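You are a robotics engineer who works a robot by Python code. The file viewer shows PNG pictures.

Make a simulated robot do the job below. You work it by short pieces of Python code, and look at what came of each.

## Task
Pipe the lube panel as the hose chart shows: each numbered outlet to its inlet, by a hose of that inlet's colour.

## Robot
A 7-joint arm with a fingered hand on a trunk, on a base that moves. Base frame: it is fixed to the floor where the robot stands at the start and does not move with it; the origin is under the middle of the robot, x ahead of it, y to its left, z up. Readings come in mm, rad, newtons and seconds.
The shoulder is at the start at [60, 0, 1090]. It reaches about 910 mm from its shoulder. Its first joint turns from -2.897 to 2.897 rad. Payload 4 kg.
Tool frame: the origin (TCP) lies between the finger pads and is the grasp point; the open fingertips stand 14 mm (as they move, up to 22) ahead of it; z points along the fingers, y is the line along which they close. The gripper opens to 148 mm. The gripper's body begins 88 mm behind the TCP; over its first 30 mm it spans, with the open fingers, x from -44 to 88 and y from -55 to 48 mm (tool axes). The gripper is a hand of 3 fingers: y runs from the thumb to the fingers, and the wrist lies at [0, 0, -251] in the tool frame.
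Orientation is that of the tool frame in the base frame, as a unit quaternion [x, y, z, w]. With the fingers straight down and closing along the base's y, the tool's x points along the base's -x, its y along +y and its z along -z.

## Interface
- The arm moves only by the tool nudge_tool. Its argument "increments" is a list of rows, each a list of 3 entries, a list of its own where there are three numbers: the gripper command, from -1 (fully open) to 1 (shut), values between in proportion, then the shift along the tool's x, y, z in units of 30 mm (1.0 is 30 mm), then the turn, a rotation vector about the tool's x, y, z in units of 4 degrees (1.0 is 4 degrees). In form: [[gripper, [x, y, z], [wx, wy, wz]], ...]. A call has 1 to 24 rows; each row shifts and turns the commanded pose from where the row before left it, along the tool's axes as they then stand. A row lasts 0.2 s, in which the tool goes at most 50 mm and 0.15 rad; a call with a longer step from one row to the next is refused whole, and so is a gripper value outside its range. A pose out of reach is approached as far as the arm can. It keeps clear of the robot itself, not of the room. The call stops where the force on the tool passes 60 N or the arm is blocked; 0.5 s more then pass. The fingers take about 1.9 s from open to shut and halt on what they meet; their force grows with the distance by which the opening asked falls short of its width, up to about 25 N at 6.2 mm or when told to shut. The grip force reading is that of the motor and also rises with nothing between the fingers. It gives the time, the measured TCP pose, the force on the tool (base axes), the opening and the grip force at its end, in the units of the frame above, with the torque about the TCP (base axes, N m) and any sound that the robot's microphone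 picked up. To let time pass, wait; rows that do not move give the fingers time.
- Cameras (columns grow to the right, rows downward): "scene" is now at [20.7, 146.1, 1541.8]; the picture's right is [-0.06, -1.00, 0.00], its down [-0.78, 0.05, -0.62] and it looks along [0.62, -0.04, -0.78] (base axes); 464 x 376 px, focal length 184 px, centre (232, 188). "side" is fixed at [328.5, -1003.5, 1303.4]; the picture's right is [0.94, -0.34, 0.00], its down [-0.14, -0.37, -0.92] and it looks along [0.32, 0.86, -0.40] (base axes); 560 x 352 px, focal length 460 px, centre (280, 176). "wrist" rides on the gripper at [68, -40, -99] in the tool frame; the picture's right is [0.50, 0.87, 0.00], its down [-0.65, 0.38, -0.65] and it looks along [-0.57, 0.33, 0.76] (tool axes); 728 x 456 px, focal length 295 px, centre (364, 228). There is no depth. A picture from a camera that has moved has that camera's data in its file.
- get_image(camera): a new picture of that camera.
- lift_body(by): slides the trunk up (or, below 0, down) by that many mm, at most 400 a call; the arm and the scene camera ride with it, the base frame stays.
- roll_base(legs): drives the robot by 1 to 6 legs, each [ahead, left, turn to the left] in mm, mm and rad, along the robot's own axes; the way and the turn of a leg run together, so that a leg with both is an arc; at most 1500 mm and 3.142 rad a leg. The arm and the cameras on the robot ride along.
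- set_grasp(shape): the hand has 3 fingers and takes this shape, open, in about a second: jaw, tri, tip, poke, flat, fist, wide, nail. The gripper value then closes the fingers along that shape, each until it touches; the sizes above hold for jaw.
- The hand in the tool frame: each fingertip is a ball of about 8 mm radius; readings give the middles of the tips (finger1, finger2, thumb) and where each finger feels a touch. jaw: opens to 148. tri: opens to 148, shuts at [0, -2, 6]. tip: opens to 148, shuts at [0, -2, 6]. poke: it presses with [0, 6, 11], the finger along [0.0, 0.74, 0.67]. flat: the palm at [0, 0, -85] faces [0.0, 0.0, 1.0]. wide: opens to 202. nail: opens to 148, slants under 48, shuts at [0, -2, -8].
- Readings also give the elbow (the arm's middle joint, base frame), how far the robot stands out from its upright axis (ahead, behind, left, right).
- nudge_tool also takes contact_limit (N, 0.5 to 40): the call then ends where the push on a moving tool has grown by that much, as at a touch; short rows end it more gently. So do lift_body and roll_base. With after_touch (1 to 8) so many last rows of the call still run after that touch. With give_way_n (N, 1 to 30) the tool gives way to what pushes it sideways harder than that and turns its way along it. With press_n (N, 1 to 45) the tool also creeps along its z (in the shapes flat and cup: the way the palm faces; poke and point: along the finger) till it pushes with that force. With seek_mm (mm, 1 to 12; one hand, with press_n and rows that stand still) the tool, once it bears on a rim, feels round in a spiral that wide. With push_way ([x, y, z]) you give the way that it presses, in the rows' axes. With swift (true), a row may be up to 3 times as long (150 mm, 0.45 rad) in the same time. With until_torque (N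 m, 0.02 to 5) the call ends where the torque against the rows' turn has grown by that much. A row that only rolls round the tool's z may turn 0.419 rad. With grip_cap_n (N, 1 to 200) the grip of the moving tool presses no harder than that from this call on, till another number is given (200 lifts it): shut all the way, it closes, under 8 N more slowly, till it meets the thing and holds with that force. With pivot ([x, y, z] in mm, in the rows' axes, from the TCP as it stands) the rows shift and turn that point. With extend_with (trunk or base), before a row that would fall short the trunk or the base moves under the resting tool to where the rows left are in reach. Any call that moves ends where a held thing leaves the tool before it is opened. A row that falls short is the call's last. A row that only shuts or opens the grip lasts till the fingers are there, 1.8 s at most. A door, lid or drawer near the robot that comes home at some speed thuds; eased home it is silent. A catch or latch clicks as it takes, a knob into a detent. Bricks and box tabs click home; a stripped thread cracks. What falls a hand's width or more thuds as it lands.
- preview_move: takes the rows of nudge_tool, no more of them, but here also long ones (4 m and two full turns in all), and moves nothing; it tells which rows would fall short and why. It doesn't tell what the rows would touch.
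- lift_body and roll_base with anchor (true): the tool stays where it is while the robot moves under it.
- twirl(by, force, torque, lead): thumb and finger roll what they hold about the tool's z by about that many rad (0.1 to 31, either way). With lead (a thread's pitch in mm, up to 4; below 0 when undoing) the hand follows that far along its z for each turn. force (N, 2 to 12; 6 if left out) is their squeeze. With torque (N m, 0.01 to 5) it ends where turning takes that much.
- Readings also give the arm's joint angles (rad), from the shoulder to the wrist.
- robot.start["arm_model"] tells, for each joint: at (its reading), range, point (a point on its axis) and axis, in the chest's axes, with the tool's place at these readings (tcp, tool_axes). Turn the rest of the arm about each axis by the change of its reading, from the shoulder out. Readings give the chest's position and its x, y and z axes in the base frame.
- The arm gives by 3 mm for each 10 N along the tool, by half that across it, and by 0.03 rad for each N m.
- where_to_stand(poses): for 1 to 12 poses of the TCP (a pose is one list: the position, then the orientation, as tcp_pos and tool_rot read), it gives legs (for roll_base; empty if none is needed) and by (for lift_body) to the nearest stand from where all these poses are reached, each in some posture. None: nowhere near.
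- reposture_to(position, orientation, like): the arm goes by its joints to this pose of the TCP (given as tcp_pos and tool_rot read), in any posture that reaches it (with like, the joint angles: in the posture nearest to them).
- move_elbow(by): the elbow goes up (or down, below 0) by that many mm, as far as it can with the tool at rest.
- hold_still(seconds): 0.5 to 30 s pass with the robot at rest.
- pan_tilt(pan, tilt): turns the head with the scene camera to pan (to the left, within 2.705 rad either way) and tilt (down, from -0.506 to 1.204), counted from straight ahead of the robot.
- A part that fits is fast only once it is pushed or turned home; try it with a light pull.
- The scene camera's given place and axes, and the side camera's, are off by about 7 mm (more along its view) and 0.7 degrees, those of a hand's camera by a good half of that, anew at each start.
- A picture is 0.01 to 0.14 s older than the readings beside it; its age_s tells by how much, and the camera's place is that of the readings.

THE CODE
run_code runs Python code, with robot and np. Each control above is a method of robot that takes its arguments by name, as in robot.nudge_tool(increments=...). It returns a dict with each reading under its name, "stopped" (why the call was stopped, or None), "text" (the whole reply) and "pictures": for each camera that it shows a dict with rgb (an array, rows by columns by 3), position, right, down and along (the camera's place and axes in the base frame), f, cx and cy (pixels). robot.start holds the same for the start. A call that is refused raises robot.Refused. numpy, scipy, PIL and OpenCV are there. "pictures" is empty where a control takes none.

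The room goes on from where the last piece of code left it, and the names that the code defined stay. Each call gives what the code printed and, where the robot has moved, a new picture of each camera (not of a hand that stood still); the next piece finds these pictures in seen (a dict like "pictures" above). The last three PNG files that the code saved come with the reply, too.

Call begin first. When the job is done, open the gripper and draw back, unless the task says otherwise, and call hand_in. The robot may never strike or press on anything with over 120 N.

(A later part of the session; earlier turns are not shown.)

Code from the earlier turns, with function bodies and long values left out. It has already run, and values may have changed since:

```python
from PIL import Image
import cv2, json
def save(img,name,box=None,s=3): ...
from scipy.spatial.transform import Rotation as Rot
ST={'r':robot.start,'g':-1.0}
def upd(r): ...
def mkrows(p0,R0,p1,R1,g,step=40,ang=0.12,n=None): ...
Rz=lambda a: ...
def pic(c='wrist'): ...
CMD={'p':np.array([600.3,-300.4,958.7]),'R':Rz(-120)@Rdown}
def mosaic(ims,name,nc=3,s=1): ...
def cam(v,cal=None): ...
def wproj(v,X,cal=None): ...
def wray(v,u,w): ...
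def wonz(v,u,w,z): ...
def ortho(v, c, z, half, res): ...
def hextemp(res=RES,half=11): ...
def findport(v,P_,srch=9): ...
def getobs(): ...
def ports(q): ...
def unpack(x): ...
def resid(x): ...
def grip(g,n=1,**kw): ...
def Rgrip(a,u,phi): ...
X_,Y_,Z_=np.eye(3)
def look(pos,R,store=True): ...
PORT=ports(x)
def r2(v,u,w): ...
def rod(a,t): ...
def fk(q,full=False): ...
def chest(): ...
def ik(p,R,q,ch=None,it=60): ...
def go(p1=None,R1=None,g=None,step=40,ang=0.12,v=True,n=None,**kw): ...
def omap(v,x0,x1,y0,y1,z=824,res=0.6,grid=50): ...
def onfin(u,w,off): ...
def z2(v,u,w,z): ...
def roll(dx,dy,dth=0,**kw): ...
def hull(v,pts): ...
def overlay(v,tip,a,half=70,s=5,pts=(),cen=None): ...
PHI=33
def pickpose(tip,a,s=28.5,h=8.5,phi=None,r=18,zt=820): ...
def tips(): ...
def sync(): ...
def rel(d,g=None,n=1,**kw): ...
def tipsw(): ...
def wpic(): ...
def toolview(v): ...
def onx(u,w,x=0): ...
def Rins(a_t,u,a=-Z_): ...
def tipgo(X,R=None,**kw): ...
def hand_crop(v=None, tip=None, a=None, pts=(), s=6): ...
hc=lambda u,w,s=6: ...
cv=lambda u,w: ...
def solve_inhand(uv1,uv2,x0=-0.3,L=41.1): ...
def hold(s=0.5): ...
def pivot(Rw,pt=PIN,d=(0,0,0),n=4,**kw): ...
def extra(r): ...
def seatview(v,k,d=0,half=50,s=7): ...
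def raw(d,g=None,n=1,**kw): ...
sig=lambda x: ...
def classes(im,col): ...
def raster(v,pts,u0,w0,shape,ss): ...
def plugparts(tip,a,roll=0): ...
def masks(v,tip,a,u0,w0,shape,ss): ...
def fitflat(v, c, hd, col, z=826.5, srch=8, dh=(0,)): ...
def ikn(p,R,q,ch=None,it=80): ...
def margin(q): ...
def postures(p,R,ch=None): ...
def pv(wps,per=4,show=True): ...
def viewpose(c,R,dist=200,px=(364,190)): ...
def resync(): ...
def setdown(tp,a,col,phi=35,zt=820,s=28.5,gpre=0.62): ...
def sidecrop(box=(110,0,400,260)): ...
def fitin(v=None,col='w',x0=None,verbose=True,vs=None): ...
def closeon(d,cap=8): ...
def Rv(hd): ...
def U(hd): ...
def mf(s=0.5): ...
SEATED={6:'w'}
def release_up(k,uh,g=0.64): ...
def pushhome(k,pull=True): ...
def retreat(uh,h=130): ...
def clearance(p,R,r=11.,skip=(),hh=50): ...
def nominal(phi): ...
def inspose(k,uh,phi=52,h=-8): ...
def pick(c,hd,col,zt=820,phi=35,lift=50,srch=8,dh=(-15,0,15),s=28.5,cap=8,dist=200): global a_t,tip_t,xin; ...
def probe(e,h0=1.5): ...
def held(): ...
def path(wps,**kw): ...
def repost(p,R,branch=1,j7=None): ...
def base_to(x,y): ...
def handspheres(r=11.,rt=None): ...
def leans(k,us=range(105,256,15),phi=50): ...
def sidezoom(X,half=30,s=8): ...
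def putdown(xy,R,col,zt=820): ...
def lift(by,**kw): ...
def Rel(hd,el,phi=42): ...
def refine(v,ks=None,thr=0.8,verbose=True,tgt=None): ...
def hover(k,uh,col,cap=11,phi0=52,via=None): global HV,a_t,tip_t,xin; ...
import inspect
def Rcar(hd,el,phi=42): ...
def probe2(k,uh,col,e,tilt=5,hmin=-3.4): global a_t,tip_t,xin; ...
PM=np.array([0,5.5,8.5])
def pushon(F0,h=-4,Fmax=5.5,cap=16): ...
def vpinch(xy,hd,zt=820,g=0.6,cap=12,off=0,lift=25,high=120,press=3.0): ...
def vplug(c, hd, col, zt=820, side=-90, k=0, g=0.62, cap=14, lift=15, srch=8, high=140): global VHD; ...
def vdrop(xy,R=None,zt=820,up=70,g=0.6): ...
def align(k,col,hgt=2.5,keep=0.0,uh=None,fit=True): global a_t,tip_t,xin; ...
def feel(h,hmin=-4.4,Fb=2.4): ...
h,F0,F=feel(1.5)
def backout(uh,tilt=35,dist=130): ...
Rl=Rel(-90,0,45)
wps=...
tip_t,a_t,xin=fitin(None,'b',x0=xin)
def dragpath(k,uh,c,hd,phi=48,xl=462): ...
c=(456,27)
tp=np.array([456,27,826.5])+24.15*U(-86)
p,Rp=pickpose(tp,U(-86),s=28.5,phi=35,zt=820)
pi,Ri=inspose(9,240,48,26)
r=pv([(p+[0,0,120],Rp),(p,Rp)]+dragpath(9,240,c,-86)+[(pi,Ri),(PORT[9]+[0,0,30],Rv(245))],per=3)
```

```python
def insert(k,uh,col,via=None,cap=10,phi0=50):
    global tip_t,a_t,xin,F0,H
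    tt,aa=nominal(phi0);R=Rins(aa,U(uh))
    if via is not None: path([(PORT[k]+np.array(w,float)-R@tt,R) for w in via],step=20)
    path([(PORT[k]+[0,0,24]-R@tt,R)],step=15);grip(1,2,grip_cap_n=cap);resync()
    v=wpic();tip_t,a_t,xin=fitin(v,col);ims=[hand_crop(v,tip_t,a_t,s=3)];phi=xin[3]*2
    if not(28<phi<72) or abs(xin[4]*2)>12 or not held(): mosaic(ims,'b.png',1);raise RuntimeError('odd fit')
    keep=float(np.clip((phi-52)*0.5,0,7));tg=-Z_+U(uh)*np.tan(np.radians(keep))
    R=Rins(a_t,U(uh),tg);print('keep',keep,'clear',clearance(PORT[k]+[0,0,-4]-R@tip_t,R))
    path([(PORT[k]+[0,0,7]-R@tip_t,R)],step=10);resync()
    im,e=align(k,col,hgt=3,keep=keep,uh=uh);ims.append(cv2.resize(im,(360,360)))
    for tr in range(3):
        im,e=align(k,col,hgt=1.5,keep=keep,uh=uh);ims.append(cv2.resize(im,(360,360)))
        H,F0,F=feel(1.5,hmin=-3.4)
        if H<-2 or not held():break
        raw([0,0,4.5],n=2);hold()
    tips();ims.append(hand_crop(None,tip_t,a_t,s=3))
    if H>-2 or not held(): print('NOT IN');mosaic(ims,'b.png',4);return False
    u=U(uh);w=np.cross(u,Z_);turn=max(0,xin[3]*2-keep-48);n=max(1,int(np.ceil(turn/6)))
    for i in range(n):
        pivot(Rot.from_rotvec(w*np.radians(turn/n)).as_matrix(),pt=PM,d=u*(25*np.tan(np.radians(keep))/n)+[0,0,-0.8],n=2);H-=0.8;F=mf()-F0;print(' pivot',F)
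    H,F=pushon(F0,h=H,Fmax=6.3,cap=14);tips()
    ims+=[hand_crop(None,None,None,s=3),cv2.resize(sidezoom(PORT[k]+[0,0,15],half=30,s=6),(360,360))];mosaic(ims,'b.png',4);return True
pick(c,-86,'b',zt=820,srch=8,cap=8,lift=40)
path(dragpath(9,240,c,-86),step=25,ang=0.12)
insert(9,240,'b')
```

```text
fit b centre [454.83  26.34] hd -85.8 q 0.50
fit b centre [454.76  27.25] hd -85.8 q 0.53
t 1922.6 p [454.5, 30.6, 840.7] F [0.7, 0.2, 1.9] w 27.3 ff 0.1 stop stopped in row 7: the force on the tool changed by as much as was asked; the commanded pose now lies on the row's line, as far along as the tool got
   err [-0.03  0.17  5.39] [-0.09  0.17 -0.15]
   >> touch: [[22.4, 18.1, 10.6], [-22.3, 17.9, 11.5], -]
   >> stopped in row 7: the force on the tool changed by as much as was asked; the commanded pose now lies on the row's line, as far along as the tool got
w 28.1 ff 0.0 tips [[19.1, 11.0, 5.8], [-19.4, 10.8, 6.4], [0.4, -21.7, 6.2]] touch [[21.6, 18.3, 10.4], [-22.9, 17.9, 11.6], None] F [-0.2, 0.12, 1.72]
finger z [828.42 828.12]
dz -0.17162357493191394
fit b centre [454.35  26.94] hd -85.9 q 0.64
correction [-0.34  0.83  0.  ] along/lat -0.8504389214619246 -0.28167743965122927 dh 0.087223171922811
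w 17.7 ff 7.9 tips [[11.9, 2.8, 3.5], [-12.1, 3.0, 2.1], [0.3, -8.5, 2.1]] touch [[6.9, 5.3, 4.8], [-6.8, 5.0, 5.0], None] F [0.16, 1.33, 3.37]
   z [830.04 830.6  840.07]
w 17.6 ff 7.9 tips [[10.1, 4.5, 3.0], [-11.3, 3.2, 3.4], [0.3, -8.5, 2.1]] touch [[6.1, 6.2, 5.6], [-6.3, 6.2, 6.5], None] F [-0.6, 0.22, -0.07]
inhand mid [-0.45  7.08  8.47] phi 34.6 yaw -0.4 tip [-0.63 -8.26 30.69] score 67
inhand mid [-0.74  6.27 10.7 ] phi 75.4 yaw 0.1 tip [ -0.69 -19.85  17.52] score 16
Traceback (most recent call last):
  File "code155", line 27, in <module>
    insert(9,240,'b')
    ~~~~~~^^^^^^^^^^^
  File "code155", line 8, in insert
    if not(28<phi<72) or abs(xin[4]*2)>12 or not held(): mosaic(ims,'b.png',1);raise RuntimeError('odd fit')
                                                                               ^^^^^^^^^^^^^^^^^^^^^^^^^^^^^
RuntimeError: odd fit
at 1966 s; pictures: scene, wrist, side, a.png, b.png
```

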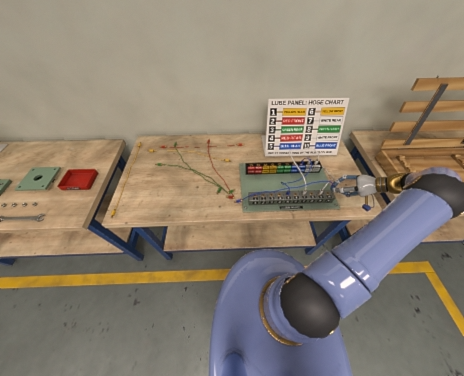

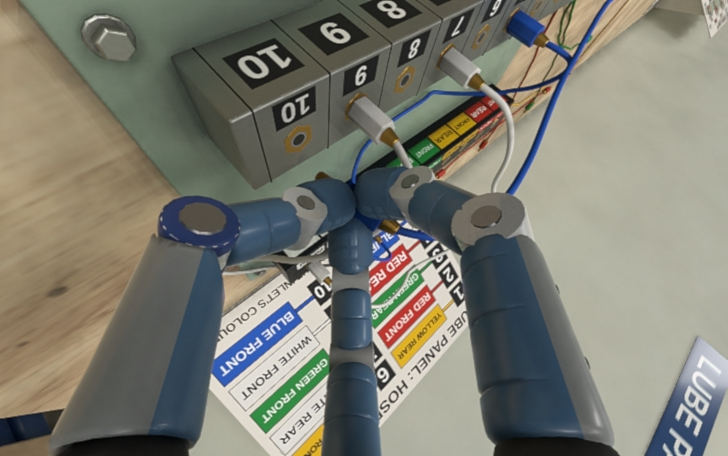

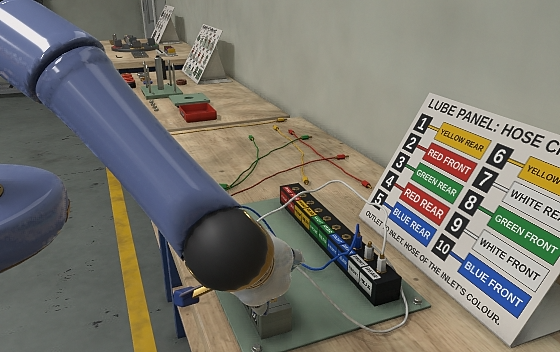

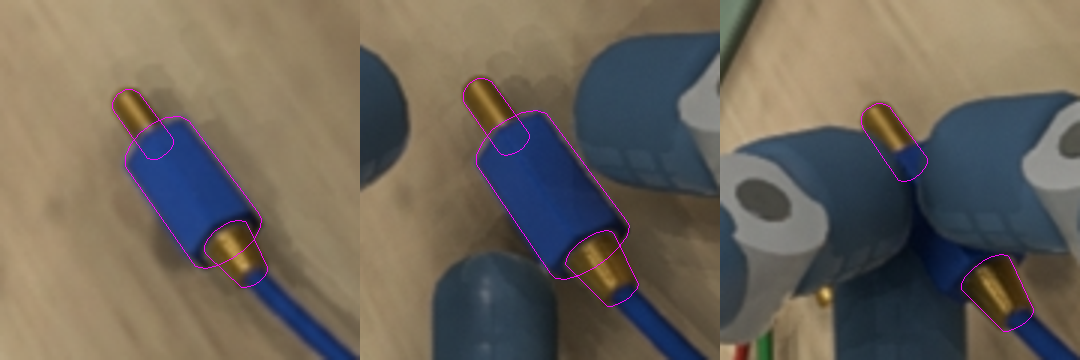

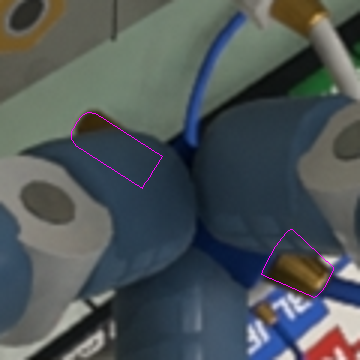

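```python
def align(k,col,hgt=2.5,keep=0.0,uh=None,turn=True):
    global tip_t,a_t,xin
    v=refine(wpic(),tgt=k,verbose=False);tip_t,a_t,xin=fitin(v,col,x0=xin);a=v['R']@a_t;ct=tip_t-2.5*a_t;e=v['t']+v['R']@ct-[0,0,2.5]-PORT[k];print('  e',e,'a',a)
    tg=-Z_+(U(uh)*np.tan(np.radians(keep)) if keep else 0);tg=tg/np.linalg.norm(tg)
    pivot(Rot.from_rotvec(np.cross(a,tg)*turn).as_matrix(),pt=ct,d=(-e[0],-e[1],hgt-e[2]),n=3 if np.linalg.norm(e)<20 else 4);hold()
    return hand_crop(v,tip_t,a_t,[PORT[k]],s=3),e
ims=[]
for hg in (8,3,1.5):
    im,e=align(9,'b',hgt=hg,keep=17,uh=240,turn=hg>2);ims.append(im)
H,F0,F=feel(1.5,hmin=-2.4,Fb=1.8);tips();v=refine(wpic(),verbose=False);ims.append(hand_crop(v,tip_t,a_t,[PORT[9]],s=3));mosaic(ims,'a.png',4)
```

```text
inhand mid [-0.74  6.27 10.7 ] phi 75.4 yaw 0.1 tip [ -0.69 -19.85  17.52] score 13
  e [-4.21 -8.25 24.53] a [-0.22 -0.37 -0.9 ]
inhand mid [-0.66  6.22 10.27] phi 73.9 yaw -0.0 tip [ -0.67 -19.72  17.73] score 19
  e [-0.29 -0.29  8.34] a [-0.13 -0.24 -0.96]
inhand mid [-0.61  5.92 10.47] phi 76.1 yaw 1.2 tip [ -0.05 -20.29  16.94] score 22
  e [-0.75 -0.13  3.16] a [-0.18 -0.27 -0.95]
feel [(0.5, 1.8), (-0.5, 2.8)] [ 0.08 -0.39  2.83]
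w 17.3 ff 10.0 tips [[10.4, 2.7, 2.7], [-10.6, 4.3, 3.2], [0.2, -9.0, 1.3]] touch [[4.3, 5.5, 7.6], [-5.3, 6.0, 9.2], [2.1, -4.5, 5.4]] F [0.16, 0.12, 3.27]
at 1974 s; pictures: scene, wrist, side, a.png
```

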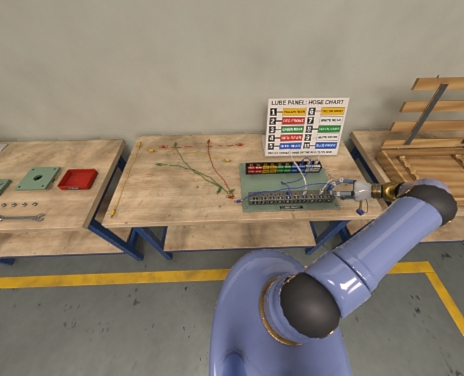

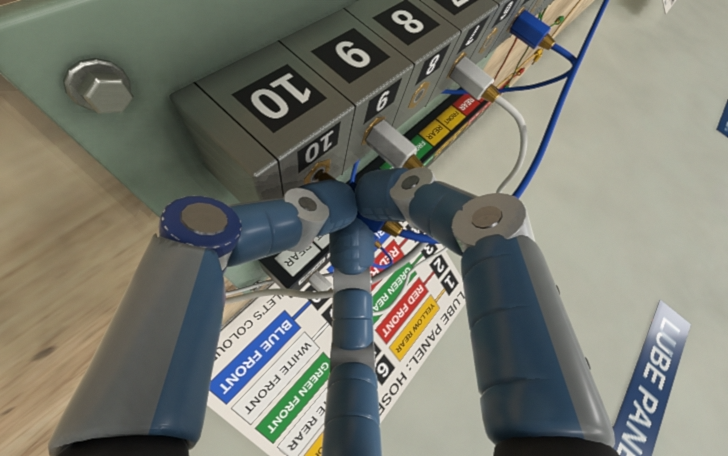

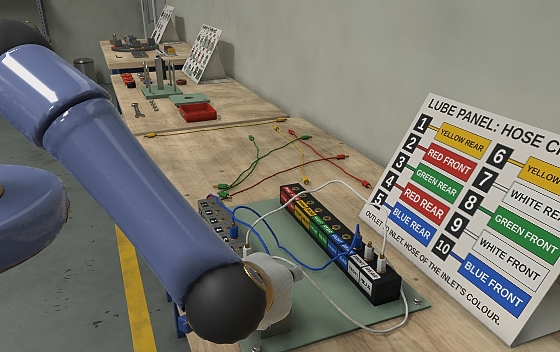

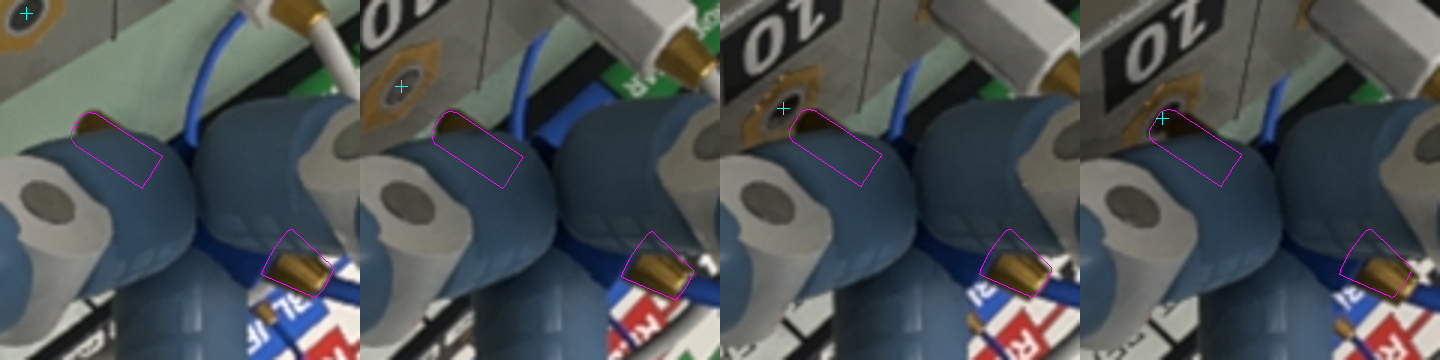

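```python
u=U(240);ims=[]
for i in range(4):
    raw(u*2.1+[0,0,0.3 if F[2]>3 else -0.3]);F=mf()-F0
    v=refine(wpic(),verbose=False);tip_t,a_t,xin=fitin(v,'b',x0=xin);print(F,'   e',v['t']+v['R']@tip_t-PORT[9],v['R']@a_t);ims.append(hand_crop(v,tip_t,a_t,[PORT[9]],s=3))
tips();mosaic(ims,'a.png',4)
```

```text
inhand mid [-0.34  7.3   9.91] phi 75.7 yaw 2.6 tip [  0.87 -18.83  16.6 ] score 26
[-0.63 -0.32  2.53]    e [-1.25 -0.8   0.6 ] [-0.2  -0.25 -0.95]
inhand mid [-0.53  7.61 10.22] phi 72.5 yaw 2.1 tip [  0.44 -18.12  18.36] score 28
[-0.28  0.17  1.25]    e [-1.53 -1.99  0.71] [-0.17 -0.21 -0.96]
inhand mid [-0.52  8.08 10.25] phi 71.0 yaw 1.4 tip [  0.14 -17.44  19.05] score 28
[ 0.11 -0.32  0.54]    e [-1.07 -1.43  0.48] [-0.14 -0.2  -0.97]
inhand mid [-0.6   8.18 10.45] phi 69.3 yaw 0.9 tip [ -0.2  -17.08  19.99] score 25
[-0.1  -0.05  0.42]    e [-1.33 -2.87  0.57] [-0.12 -0.18 -0.98]
w 17.2 ff 9.8 tips [[10.4, 2.7, 2.7], [-10.6, 4.3, 3.2], [0.2, -9.0, 1.3]] touch [[6.1, 4.8, 7.7], [-4.7, 5.3, 8.3], None] F [-0.02, 0.46, 0.86]
at 1985 s; pictures: scene, wrist, side, a.png
```

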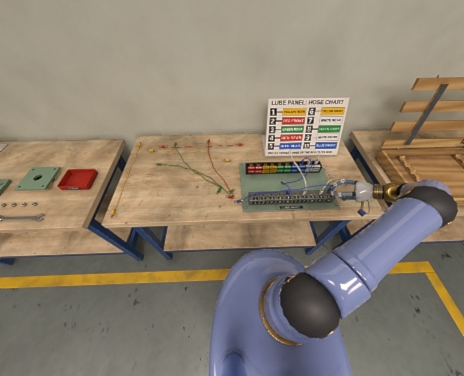

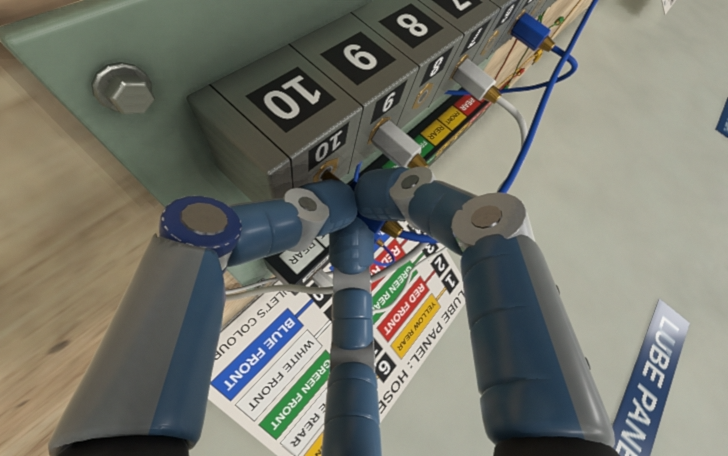

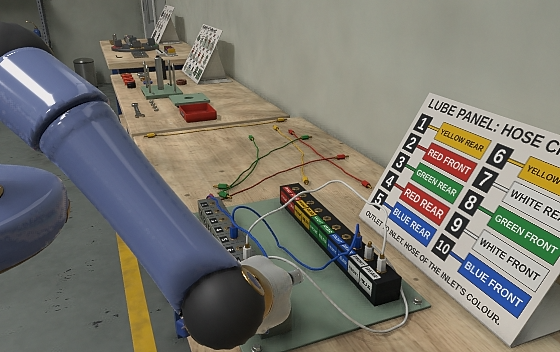

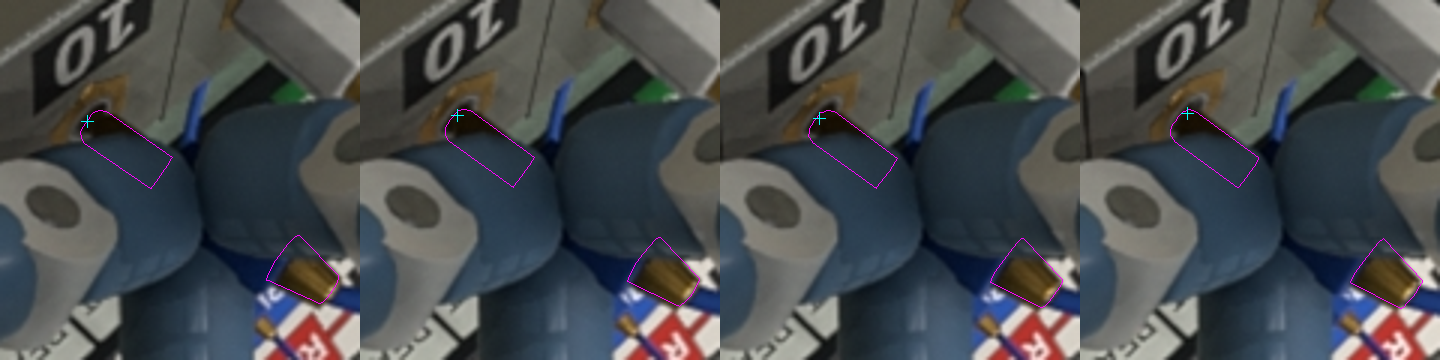

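```python
ims=[];w=np.cross(u,Z_)
for i in range(4):
    for j in range(4):
        if F[2]>2.3:break
        raw([0,0,-0.8]);F=mf()-F0
    Fa=F.copy()
    pivot(Rot.from_rotvec(w*np.radians(3)).as_matrix(),pt=PM,d=u*1.3,n=1);F=mf()-F0
    v=refine(wpic(),verbose=False);tip_t,a_t,xin=fitin(v,'b',x0=xin);print(Fa,F,'   e',v['t']+v['R']@tip_t-PORT[9],v['R']@a_t);ims.append(hand_crop(v,tip_t,a_t,[PORT[9]],s=3))
tips();mosaic(ims,'a.png',4)
```

```text
inhand mid [-0.38  8.13 10.32] phi 71.4 yaw 3.0 tip [  1.02 -17.42  18.93] score 24
[-0.66  0.01  2.57] [-0.09  0.09  2.39]    e [-5.18 -5.59  0.13] [-0.19 -0.23 -0.95]
inhand mid [-0.51  8.38 10.26] phi 66.6 yaw 4.6 tip [  1.64 -16.33  20.93] score 28
[-0.09  0.09  2.39] [0.3  0.69 0.2 ]    e [-5.09 -5.28 -0.  ] [-0.2  -0.19 -0.96]
inhand mid [-0.58  9.12  9.35] phi 44.5 yaw -0.3 tip [-0.74 -9.79 28.61] score 35
[-0.37  0.81  1.8 ] [ 0.46  1.28 -0.71]    e [ 1.14  0.21 -3.92] [ 0.04  0.05 -1.  ]
inhand mid [-0.38 10.24  8.97] phi 40.1 yaw -1.4 tip [-1.03 -7.14 29.62] score 36
[0.15 0.37 2.91] [1.5  2.05 1.83]    e [ 0.55 -0.19 -3.86] [ 0.07  0.07 -1.  ]
w 16.7 ff 9.9 tips [[10.2, 4.9, 3.6], [-10.9, 4.3, 3.4], [0.3, -6.4, 1.5]] touch [[5.8, 7.3, 10.7], [-5.5, 7.0, 9.5], None] F [1.58, 2.56, 2.27]
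at 2013 s; pictures: scene, wrist, side, a.png
```

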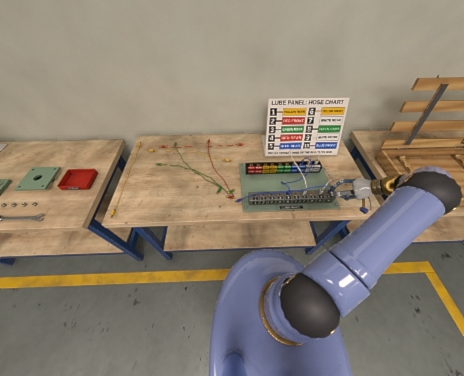

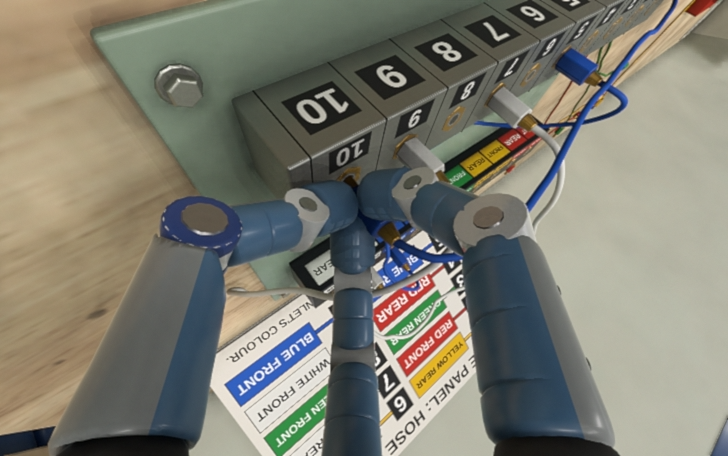

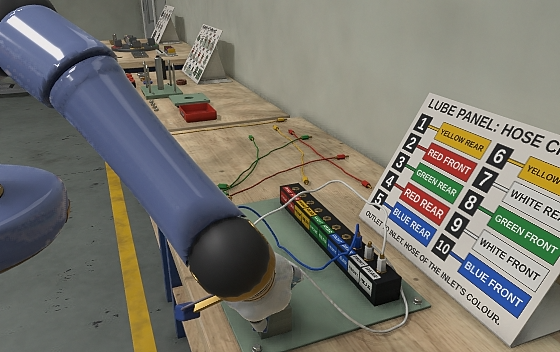

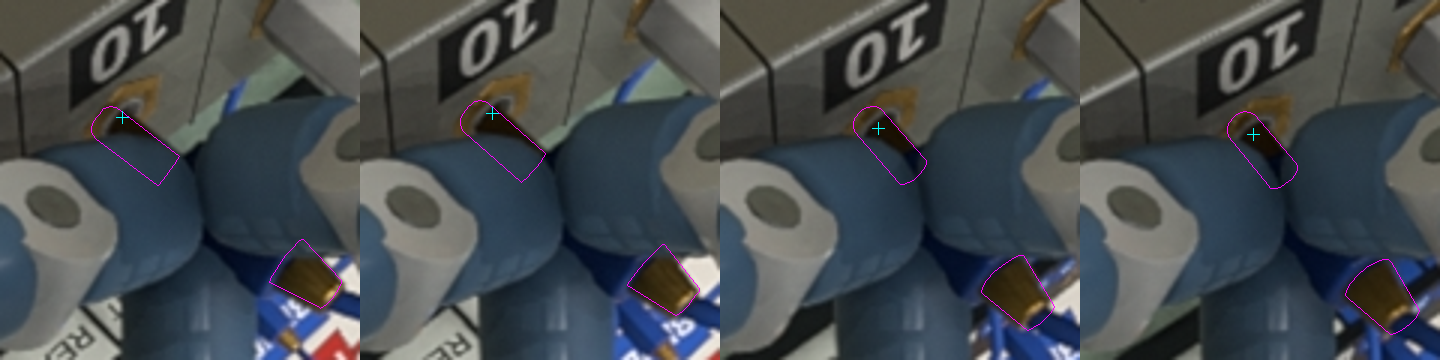

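```python
raw(-u*2.0);print(mf()-F0);H,F=pushon(F0,h=-4,Fmax=6.8,cap=14);tips();ims=[hand_crop(None,None,None,s=3)]
release_up(9,250,g=0.66);v=refine(wpic());ims+=[seatview(v,9,5,half=45,s=4),cv2.resize(sidezoom(PORT[9]+[0,0,15],half=30,s=6),(360,360))];mosaic(ims,'a.png',3)
```

```text
[-0.65 -0.16  1.38]
pushon [(-5.3, 2.6), (-6.6, 2.7), (-7.9, 4.9), (-9.2, 5.2), (-10.5, 7.4)] [0.5  0.88 7.45]
w 16.3 ff 14.6 tips [[9.8, 4.5, 2.9], [-9.6, 4.3, 2.6], [-0.6, -4.9, -0.2]] touch [[6.0, 5.7, 9.0], [-6.4, 5.1, 9.2], None] F [0.58, 1.39, 7.89]
t 2032.4 p [505.6, -489.8, 899.7] F [-0.6, -0.7, 0.2] w 24.0 ff 0.1 stop None
   err [-1.48 -2.12 -6.6 ] [-0.19  0.52 -0.57]
refine [(5, 0.97)] [0.38 0.04 0.23] res 0.02
at 2034 s; pictures: scene, wrist, side, a.png
```

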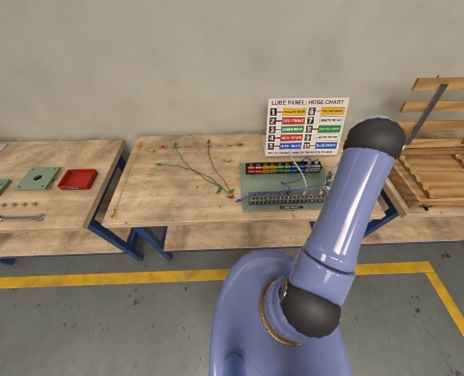

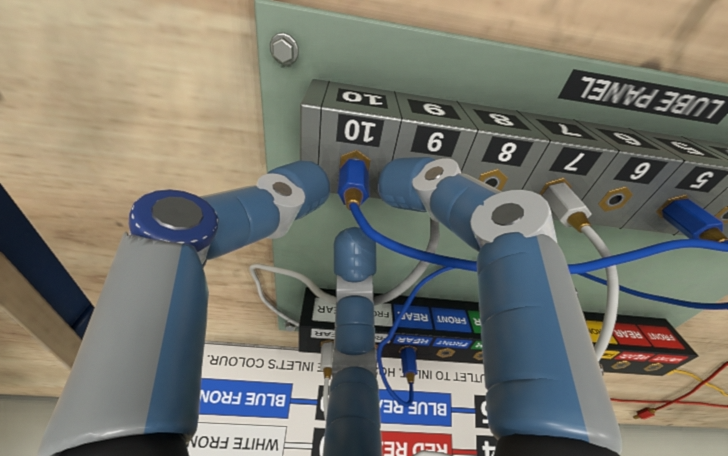

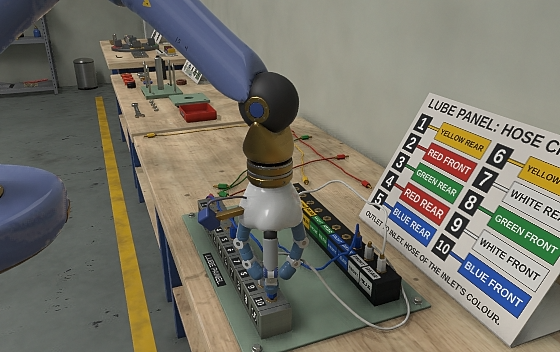

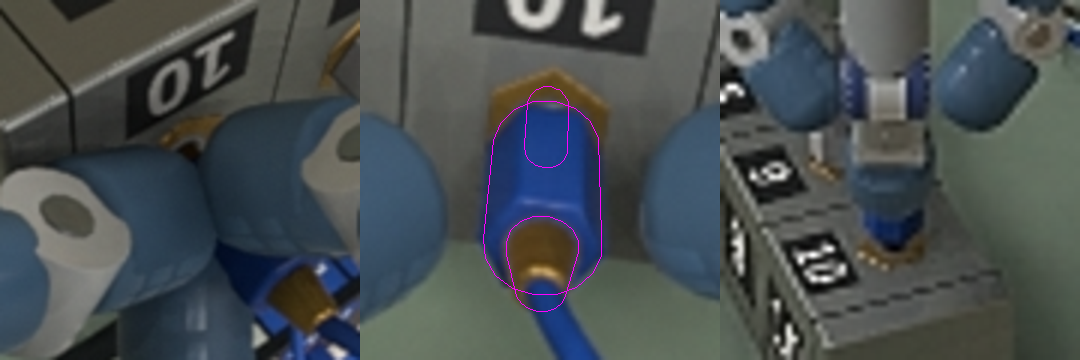

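```python
src=inspect.getsource(pushhome).replace("print('  push',F,round(pose()[0][2]-z0,1),tx)","out.append((round(float(F[2]),1),round(float(pose()[0][2]-z0),1),*tx))").replace("snap_=False;","snap_=False;out=[];").replace("print('  pull'","print(out);print('  pull'");exec(src)
def retreat(uh,h=130):
    p0=CMD['p'].copy()
    for d in ([0,0,22],U(uh)*30+[0,0,62],U(uh)*35+[0,0,h]):
        r=go(p0+d,v=False,step=10,contact_limit=3)
        if r['stopped']: raise RuntimeError('snag')
ok,ims=pushhome(9)
if ok: SEATED[9]='b'
mosaic(ims,'a.png',2)
retreat(250,h=150)
path([([480,-250,1080],Rv(190)),([490,-10,1030],Rv(160))],g=0.0);hold();v=wpic()
save(omap(v,380,760,-400,80,z=826,res=0.5),'b.png',None,1)
```

```text
refine [(5, 0.97)] [0.38 0.04 0.24] res 0.02
w 6.7 ff 24.6 tips [[10.6, 6.1, 5.5], [-9.9, 6.1, 6.5], [0.1, -11.2, 5.8]] touch [[6.0, 3.4, 5.6], [-5.5, 3.8, 5.3], [-1.0, -6.2, 6.1]] F [0.03, -0.02, 0.17]
[(2.8, -0.6), (4.8, -0.8), (7.1, -1.0), (8.7, -1.5), (11.0, -3.3), (8.5, -4.2), (9.3, -6.9, 'heard: snap'), (11.3, -7.3), (14.2, -6.9), (17.7, -7.2)]
  pull [-1.17  0.96 -3.46] -4.3
refine [(5, 0.97)] [0.42 0.05 0.3 ] res 0.02
SNAP
at 2068 s; pictures: scene, wrist, side, a.png, b.png
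```

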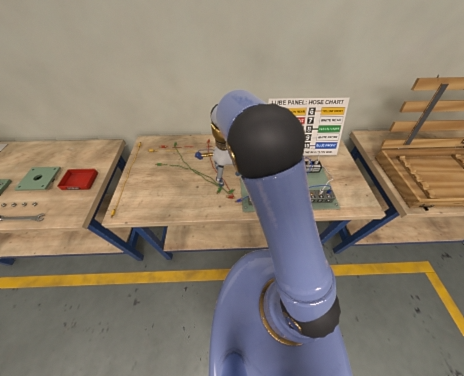

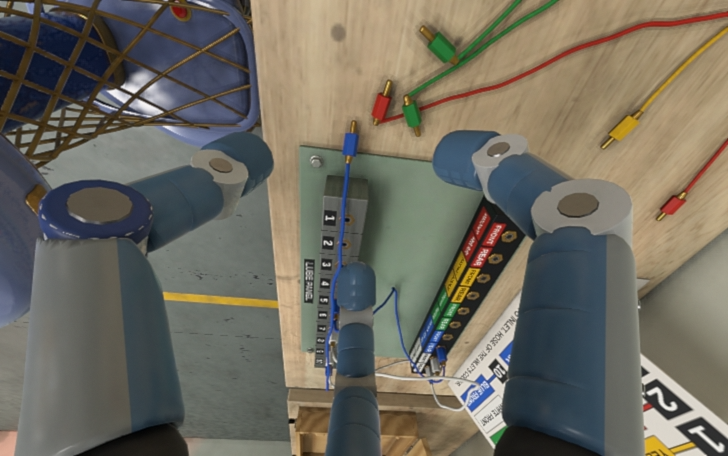

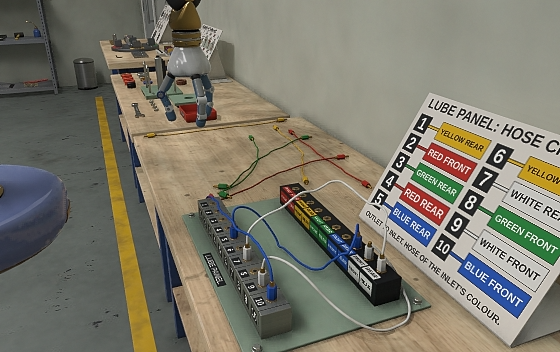

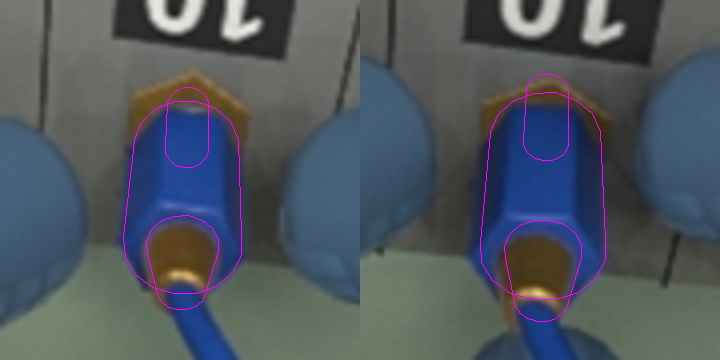

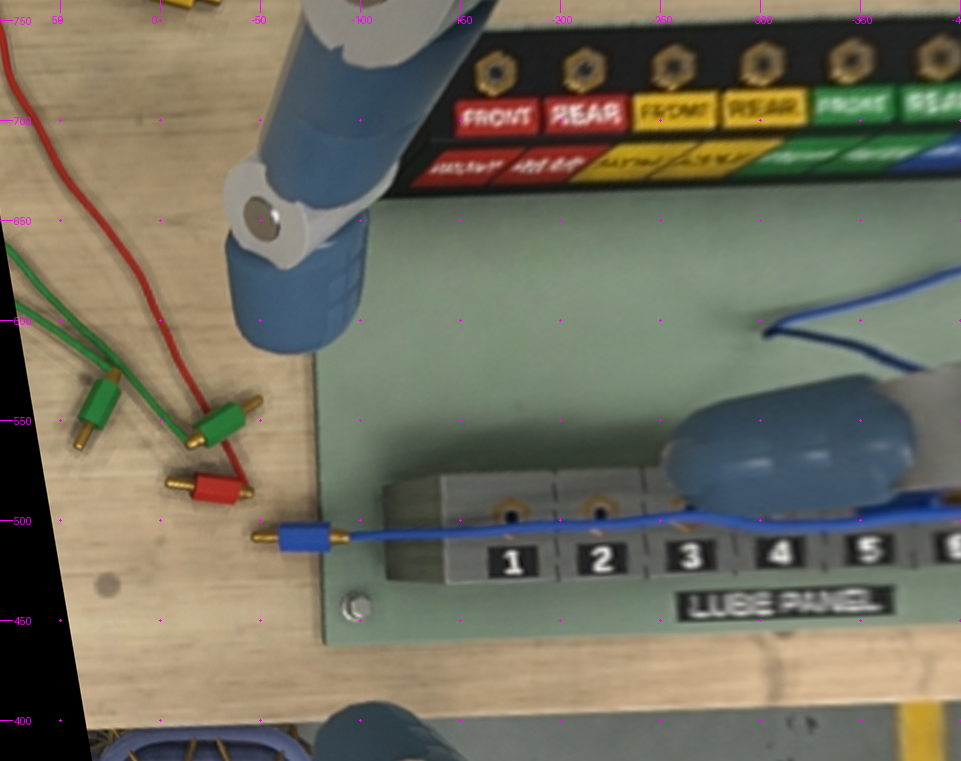

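```python
SEATED[9]='b'
tp,a,q=fitflat(v,(492,-70),90,'b',z=829,srch=8)
c=(tp-24.15*a+a*7)[:2];R=Rv(197);p=np.array([c[0],c[1],0])-U(197)*3;print(clearance(p+[0,0,836],R,21))
path([(p+[0,0,920],R)],g=0.64);path([(p+[0,0,850],R)],step=15);resync();F0=mf()
r=upd(robot.nudge_tool(increments=mkrows(CMD['p'],R,p+[0,0,830],R,0.64,1.5),contact_limit=3));hold();sync();tips();print(tipsw()[:,2])
v0=wpic();grip(1,9,grip_cap_n=14);tips();raw([0,-4,18],n=3);hold();tips();v1=wpic()
mosaic([np.array(Image.fromarray(v['rgb']).crop((260,110,460,310)).resize((400,400),Image.BICUBIC)) for v in(v0,v1)],'a.png',2)
```

```text
fit b centre [491.7  -69.31] hd 89.5 q 0.50
[('f150', 'ob', 15.0), ('f270', 'ob', 32.1), ('body', 'ob', 56.8)]
w 28.0 ff 0.0 tips [[18.1, 11.1, 5.6], [-17.3, 11.0, 6.2], [-0.2, -23.2, 5.3]] touch [None, [-22.1, 7.9, 12.4], None] F [-0.75, 1.79, 1.61]
[831.81 831.35 832.25]
w 13.4 ff 14.0 tips [[8.8, 6.1, 3.6], [-7.1, 4.3, 3.7], [0.1, -13.6, 5.6]] touch [[7.3, 2.1, 5.2], [-4.7, 0.8, 3.0], [1.2, -9.1, 2.8]] F [-0.12, 0.29, 0.4]
w 13.5 ff 14.9 tips [[9.6, 4.9, 4.1], [-7.1, 4.3, 3.7], [0.1, -13.6, 5.6]] touch [[7.8, 0.7, 3.8], [-4.2, 0.3, 1.8], [0.8, -9.0, 3.0]] F [0.02, 0.18, 0.0]
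at 2080 s; pictures: scene, wrist, side, a.png
```

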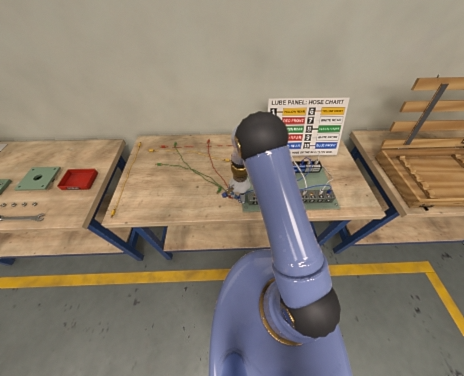

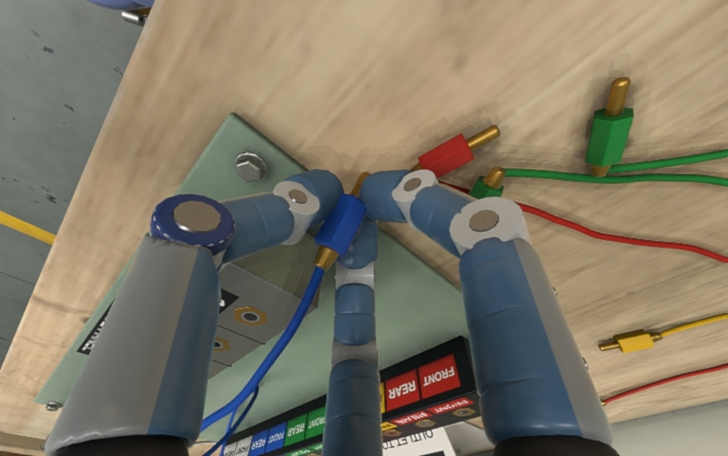

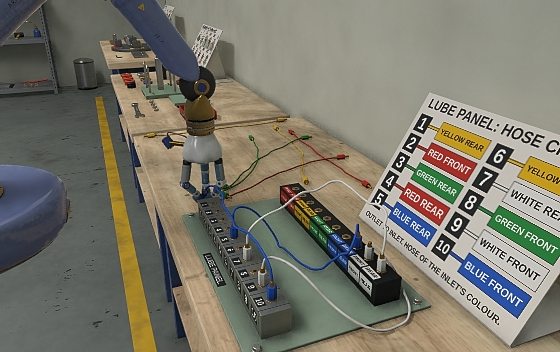

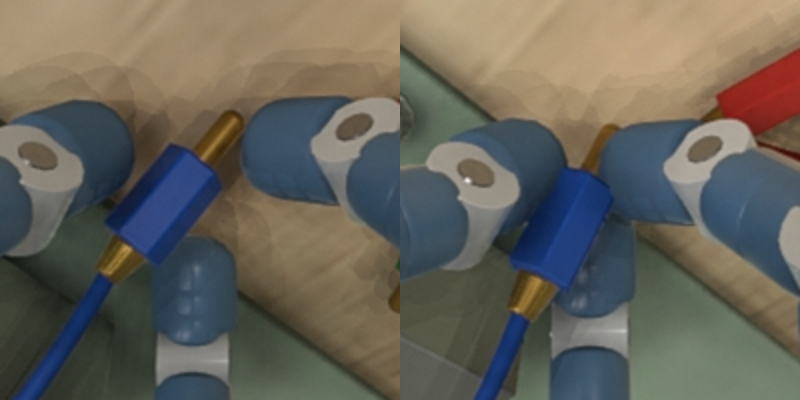

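```python
R=CMD['R'].copy();ims=[]
for p_ in ([495,-110,960],[530,-210,1140],[620,-225,1130],[610,-150,950],[592,-122,870]):
    r=go(p_,R,v=False,step=15);F=mf();print(F,r['stopped']);ims.append(sidecrop((170,100,420,330)))
    if r['stopped'] or np.linalg.norm(F)>2.5:break
else:
    vdrop((590,-118),R,zt=826,up=40);path([([580,-80,1000],Rv(150))],g=0.2);hold();v=wpic()
    tp,a,q=fitflat(v,(590,-130),90,'b',z=832.5,srch=16,dh=(-20,0,20));ims.append(sidecrop((170,100,420,330)))
mosaic(ims,'a.png',3,1.6)
```

```text
[-0.14 -0.35 -0.11] None
[ 0.06 -0.4   0.  ] None
[ 0.11  0.03 -0.44] None
[ 0.01 -0.28 -0.04] None
[-0.03 -0.17  0.19] None
drop at [ 591.  -117.3  839.5]
fit b centre [ 585.39 -119.32] hd 112.7 q 0.43
at 2105 s; pictures: scene, wrist, side, a.png
```

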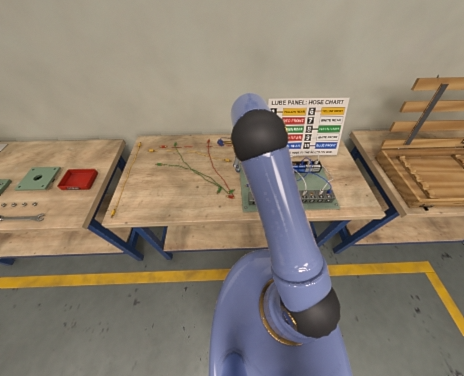

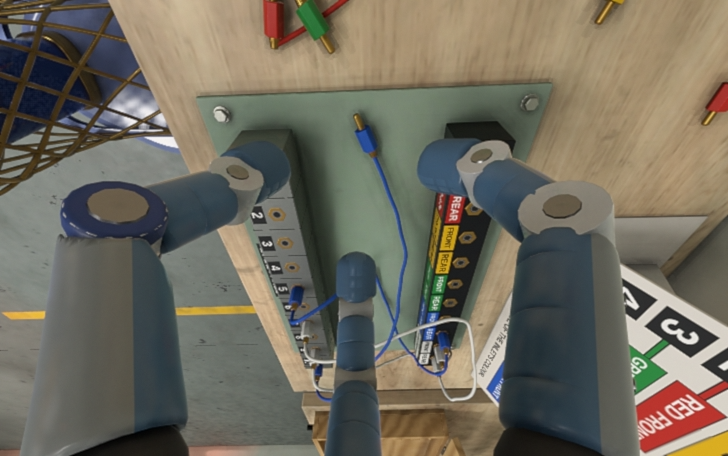

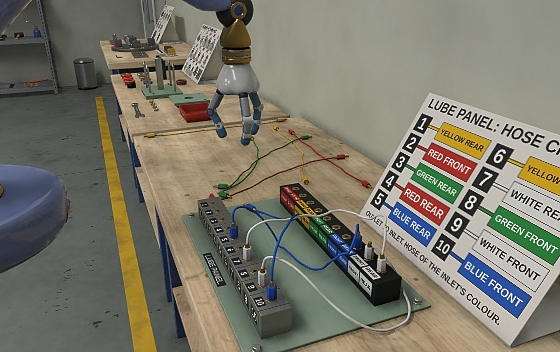

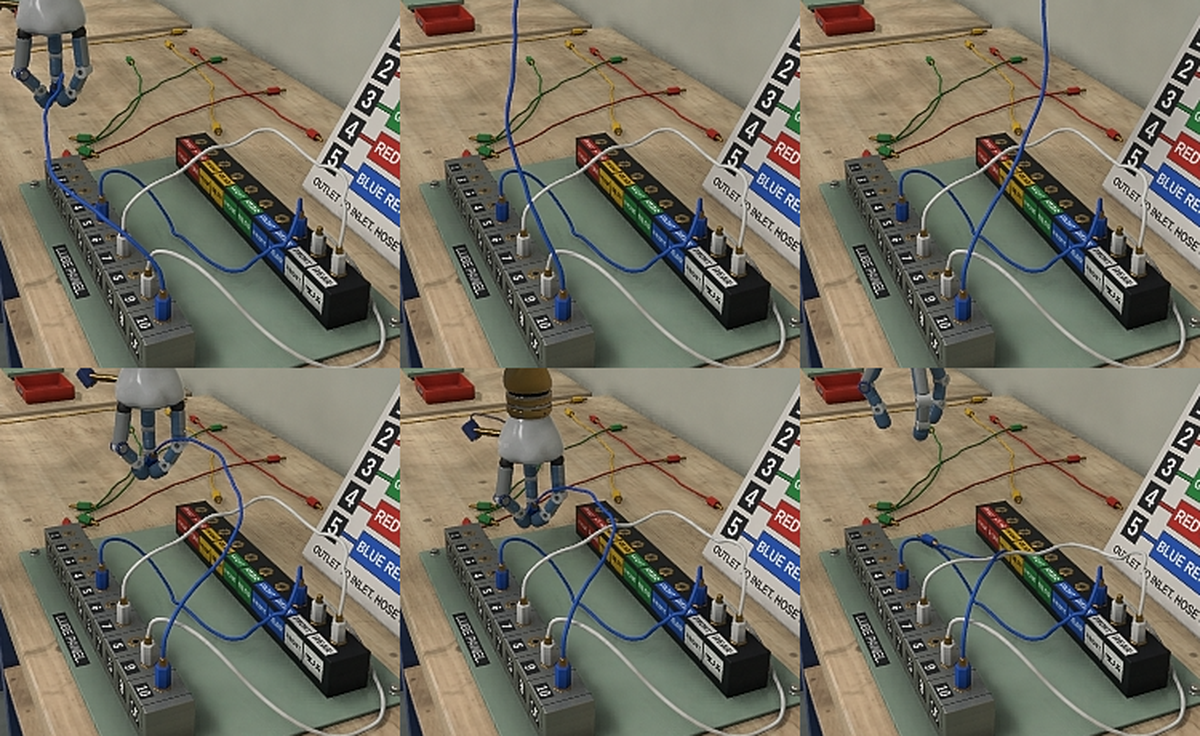

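```python
for h in (113,105,98):
    tp=np.array([585.4,-119.3,832.5])+24.15*U(h);p,Rp=pickpose(tp,U(h),s=28.5,phi=35,zt=826);print(h,clearance(p,Rp,22))
leans(16,range(105,166,15))
path([([585,-110,1040],Rv(113))]);roll(65,0,anchor=True)
tp=np.array([585.4,-119.3,832.5])+24.15*U(105);p,Rp=pickpose(tp,U(105),s=28.5,phi=35,zt=826)
pi,Ri=inspose(16,135,48,26)
wps=[(p+[0,0,100],Rp),(p,Rp),([610,-130,930],Rel(115,-40)),([660,-200,945],Rel(130,-80)),(pi+[-20,100,20],Ri),(pi,Ri),(PORT[16]+[0,0,30],Rv(118))]
r=pv(wps,per=3)
```

```text
113 [('f30', 'ib', 3.9), ('body', 'ib', 8.4), ('arm', 'ib', 18.3)]
105 [('f30', 'ib', 9.5), ('body', 'ib', 16.6), ('arm', 'ib', 27.7)]
98 [('f30', 'ib', 14.8), ('f150', 'ob', 23.8), ('body', 'ib', 25.7)]
105 held ('f30', 'ib', 12.8) open ('f150', 'ib', 18.3) tripod ('f150', 17, 12.1)
120 held ('f30', 'ib', 12.8) open ('f150', 'ib', 18.3) tripod ('f150', 17, 5.7)
135 held ('f30', 'ib', 12.8) open ('f150', 17, 14.4) tripod ('f150', 17, -0.7)
150 held ('f30', 'ib', 12.8) open ('f150', 17, 10.4) tripod ('f150', 17, -6.9)
165 held ('f150', 17, 11.2) open ('f150', 17, 6.6) tripod ('f150', 17, -2.7)
rolled [60.1, -187.4, 0.002] [60.3, -188.0, 1144.8] None []
PV: every row is in reach
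fingertips at the last pose, as now bent (base frame): [[733.0, -362.0, 893.0], [675.0, -392.0, 893.0], [677.0, -328.0, 893.0]]
at 2108 s; pictures: scene, wrist, side
```

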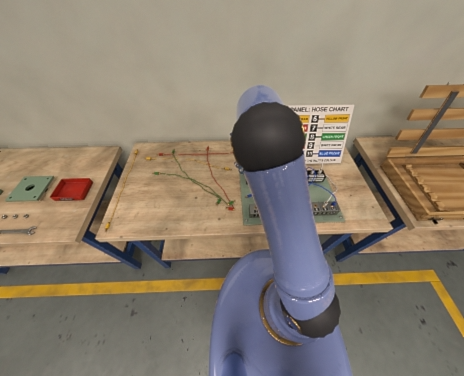

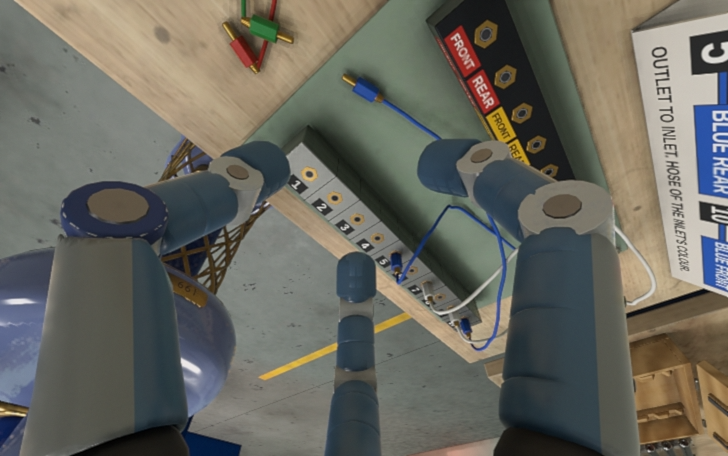

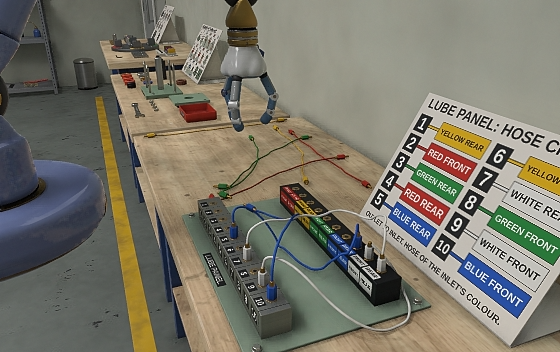

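```python
DH=0
def pickpose(tip,a,s=28.5,h=8.5,phi=None,r=18,zt=820):
    a=np.array([a[0],a[1],0.]);a/=np.linalg.norm(a);R=Rgrip(Rz(DH)@a,Z_,phi or PHI)
    m=np.array(tip,float)-a*s;m[2]=zt+h
    return m-R@np.array([0,r/2,6]),R
src=inspect.getsource(pick).replace("R=Rgrip(U(hd),Z_,phi);vp=viewpose([c[0],c[1],zt+6.5],R,dist)","R=Rgrip(U(hd+DH),Z_,phi);vp=np.array([c[0],c[1],zt+62])-U(hd+DH)*22").replace("g=0.2)","g=0.5)")
src=src.replace("raw([0,0,10],n=3);raw([0,0,lift-10],n=3);hold();tips();v=wpic();LOG.append(v)\n    tip_t,a_t,xin=fitin(v,col);ims.append(hand_crop(v,tip_t,a_t,s=3));mosaic(ims,'a.png',3)","raw([0,0,10],n=2);raw([0,0,lift-10],n=2);tips();ims.append(hand_crop(wpic(),None,None,s=3));mosaic(ims,'a.png',3,0.7);assert held()")
exec(src)
_go=go
src=inspect.getsource(setdown).replace("r=go(CMD['p']+[0,0,-12],R,v=False,step=1.5,contact_limit=3);hold();tips()","r=upd(robot.nudge_tool(increments=mkrows(CMD['p'],R,CMD['p']+[0,0,-12],R,ST['g'],1.5),contact_limit=3));sync();hold();tips()")
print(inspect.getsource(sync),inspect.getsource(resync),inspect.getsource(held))
DH=-7
pick((585.4,-119.3),113,'b',zt=826,srch=8,cap=8,lift=40);DH=0
path([([610,-130,930],Rel(115,-40)),([660,-200,945],Rel(130,-80))],step=25,ang=0.12)
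pi,Ri=inspose(16,135,48,30);path([(pi+[-15,70,10],Ri)],step=20);hold();save(sidecrop((200,120,420,330)),'b.png',None,3)
```

```text
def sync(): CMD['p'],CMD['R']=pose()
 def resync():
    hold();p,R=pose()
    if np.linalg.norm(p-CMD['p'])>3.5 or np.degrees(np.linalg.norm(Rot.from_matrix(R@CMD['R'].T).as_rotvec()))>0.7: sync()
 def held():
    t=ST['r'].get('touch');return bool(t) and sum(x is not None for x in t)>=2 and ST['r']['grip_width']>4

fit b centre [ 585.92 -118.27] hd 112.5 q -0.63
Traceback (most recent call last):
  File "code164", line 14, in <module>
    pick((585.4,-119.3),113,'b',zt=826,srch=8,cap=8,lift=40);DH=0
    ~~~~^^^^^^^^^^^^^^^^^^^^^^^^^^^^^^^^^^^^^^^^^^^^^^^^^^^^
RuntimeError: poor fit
at 2112 s; pictures: scene, wrist, side, a.png
```

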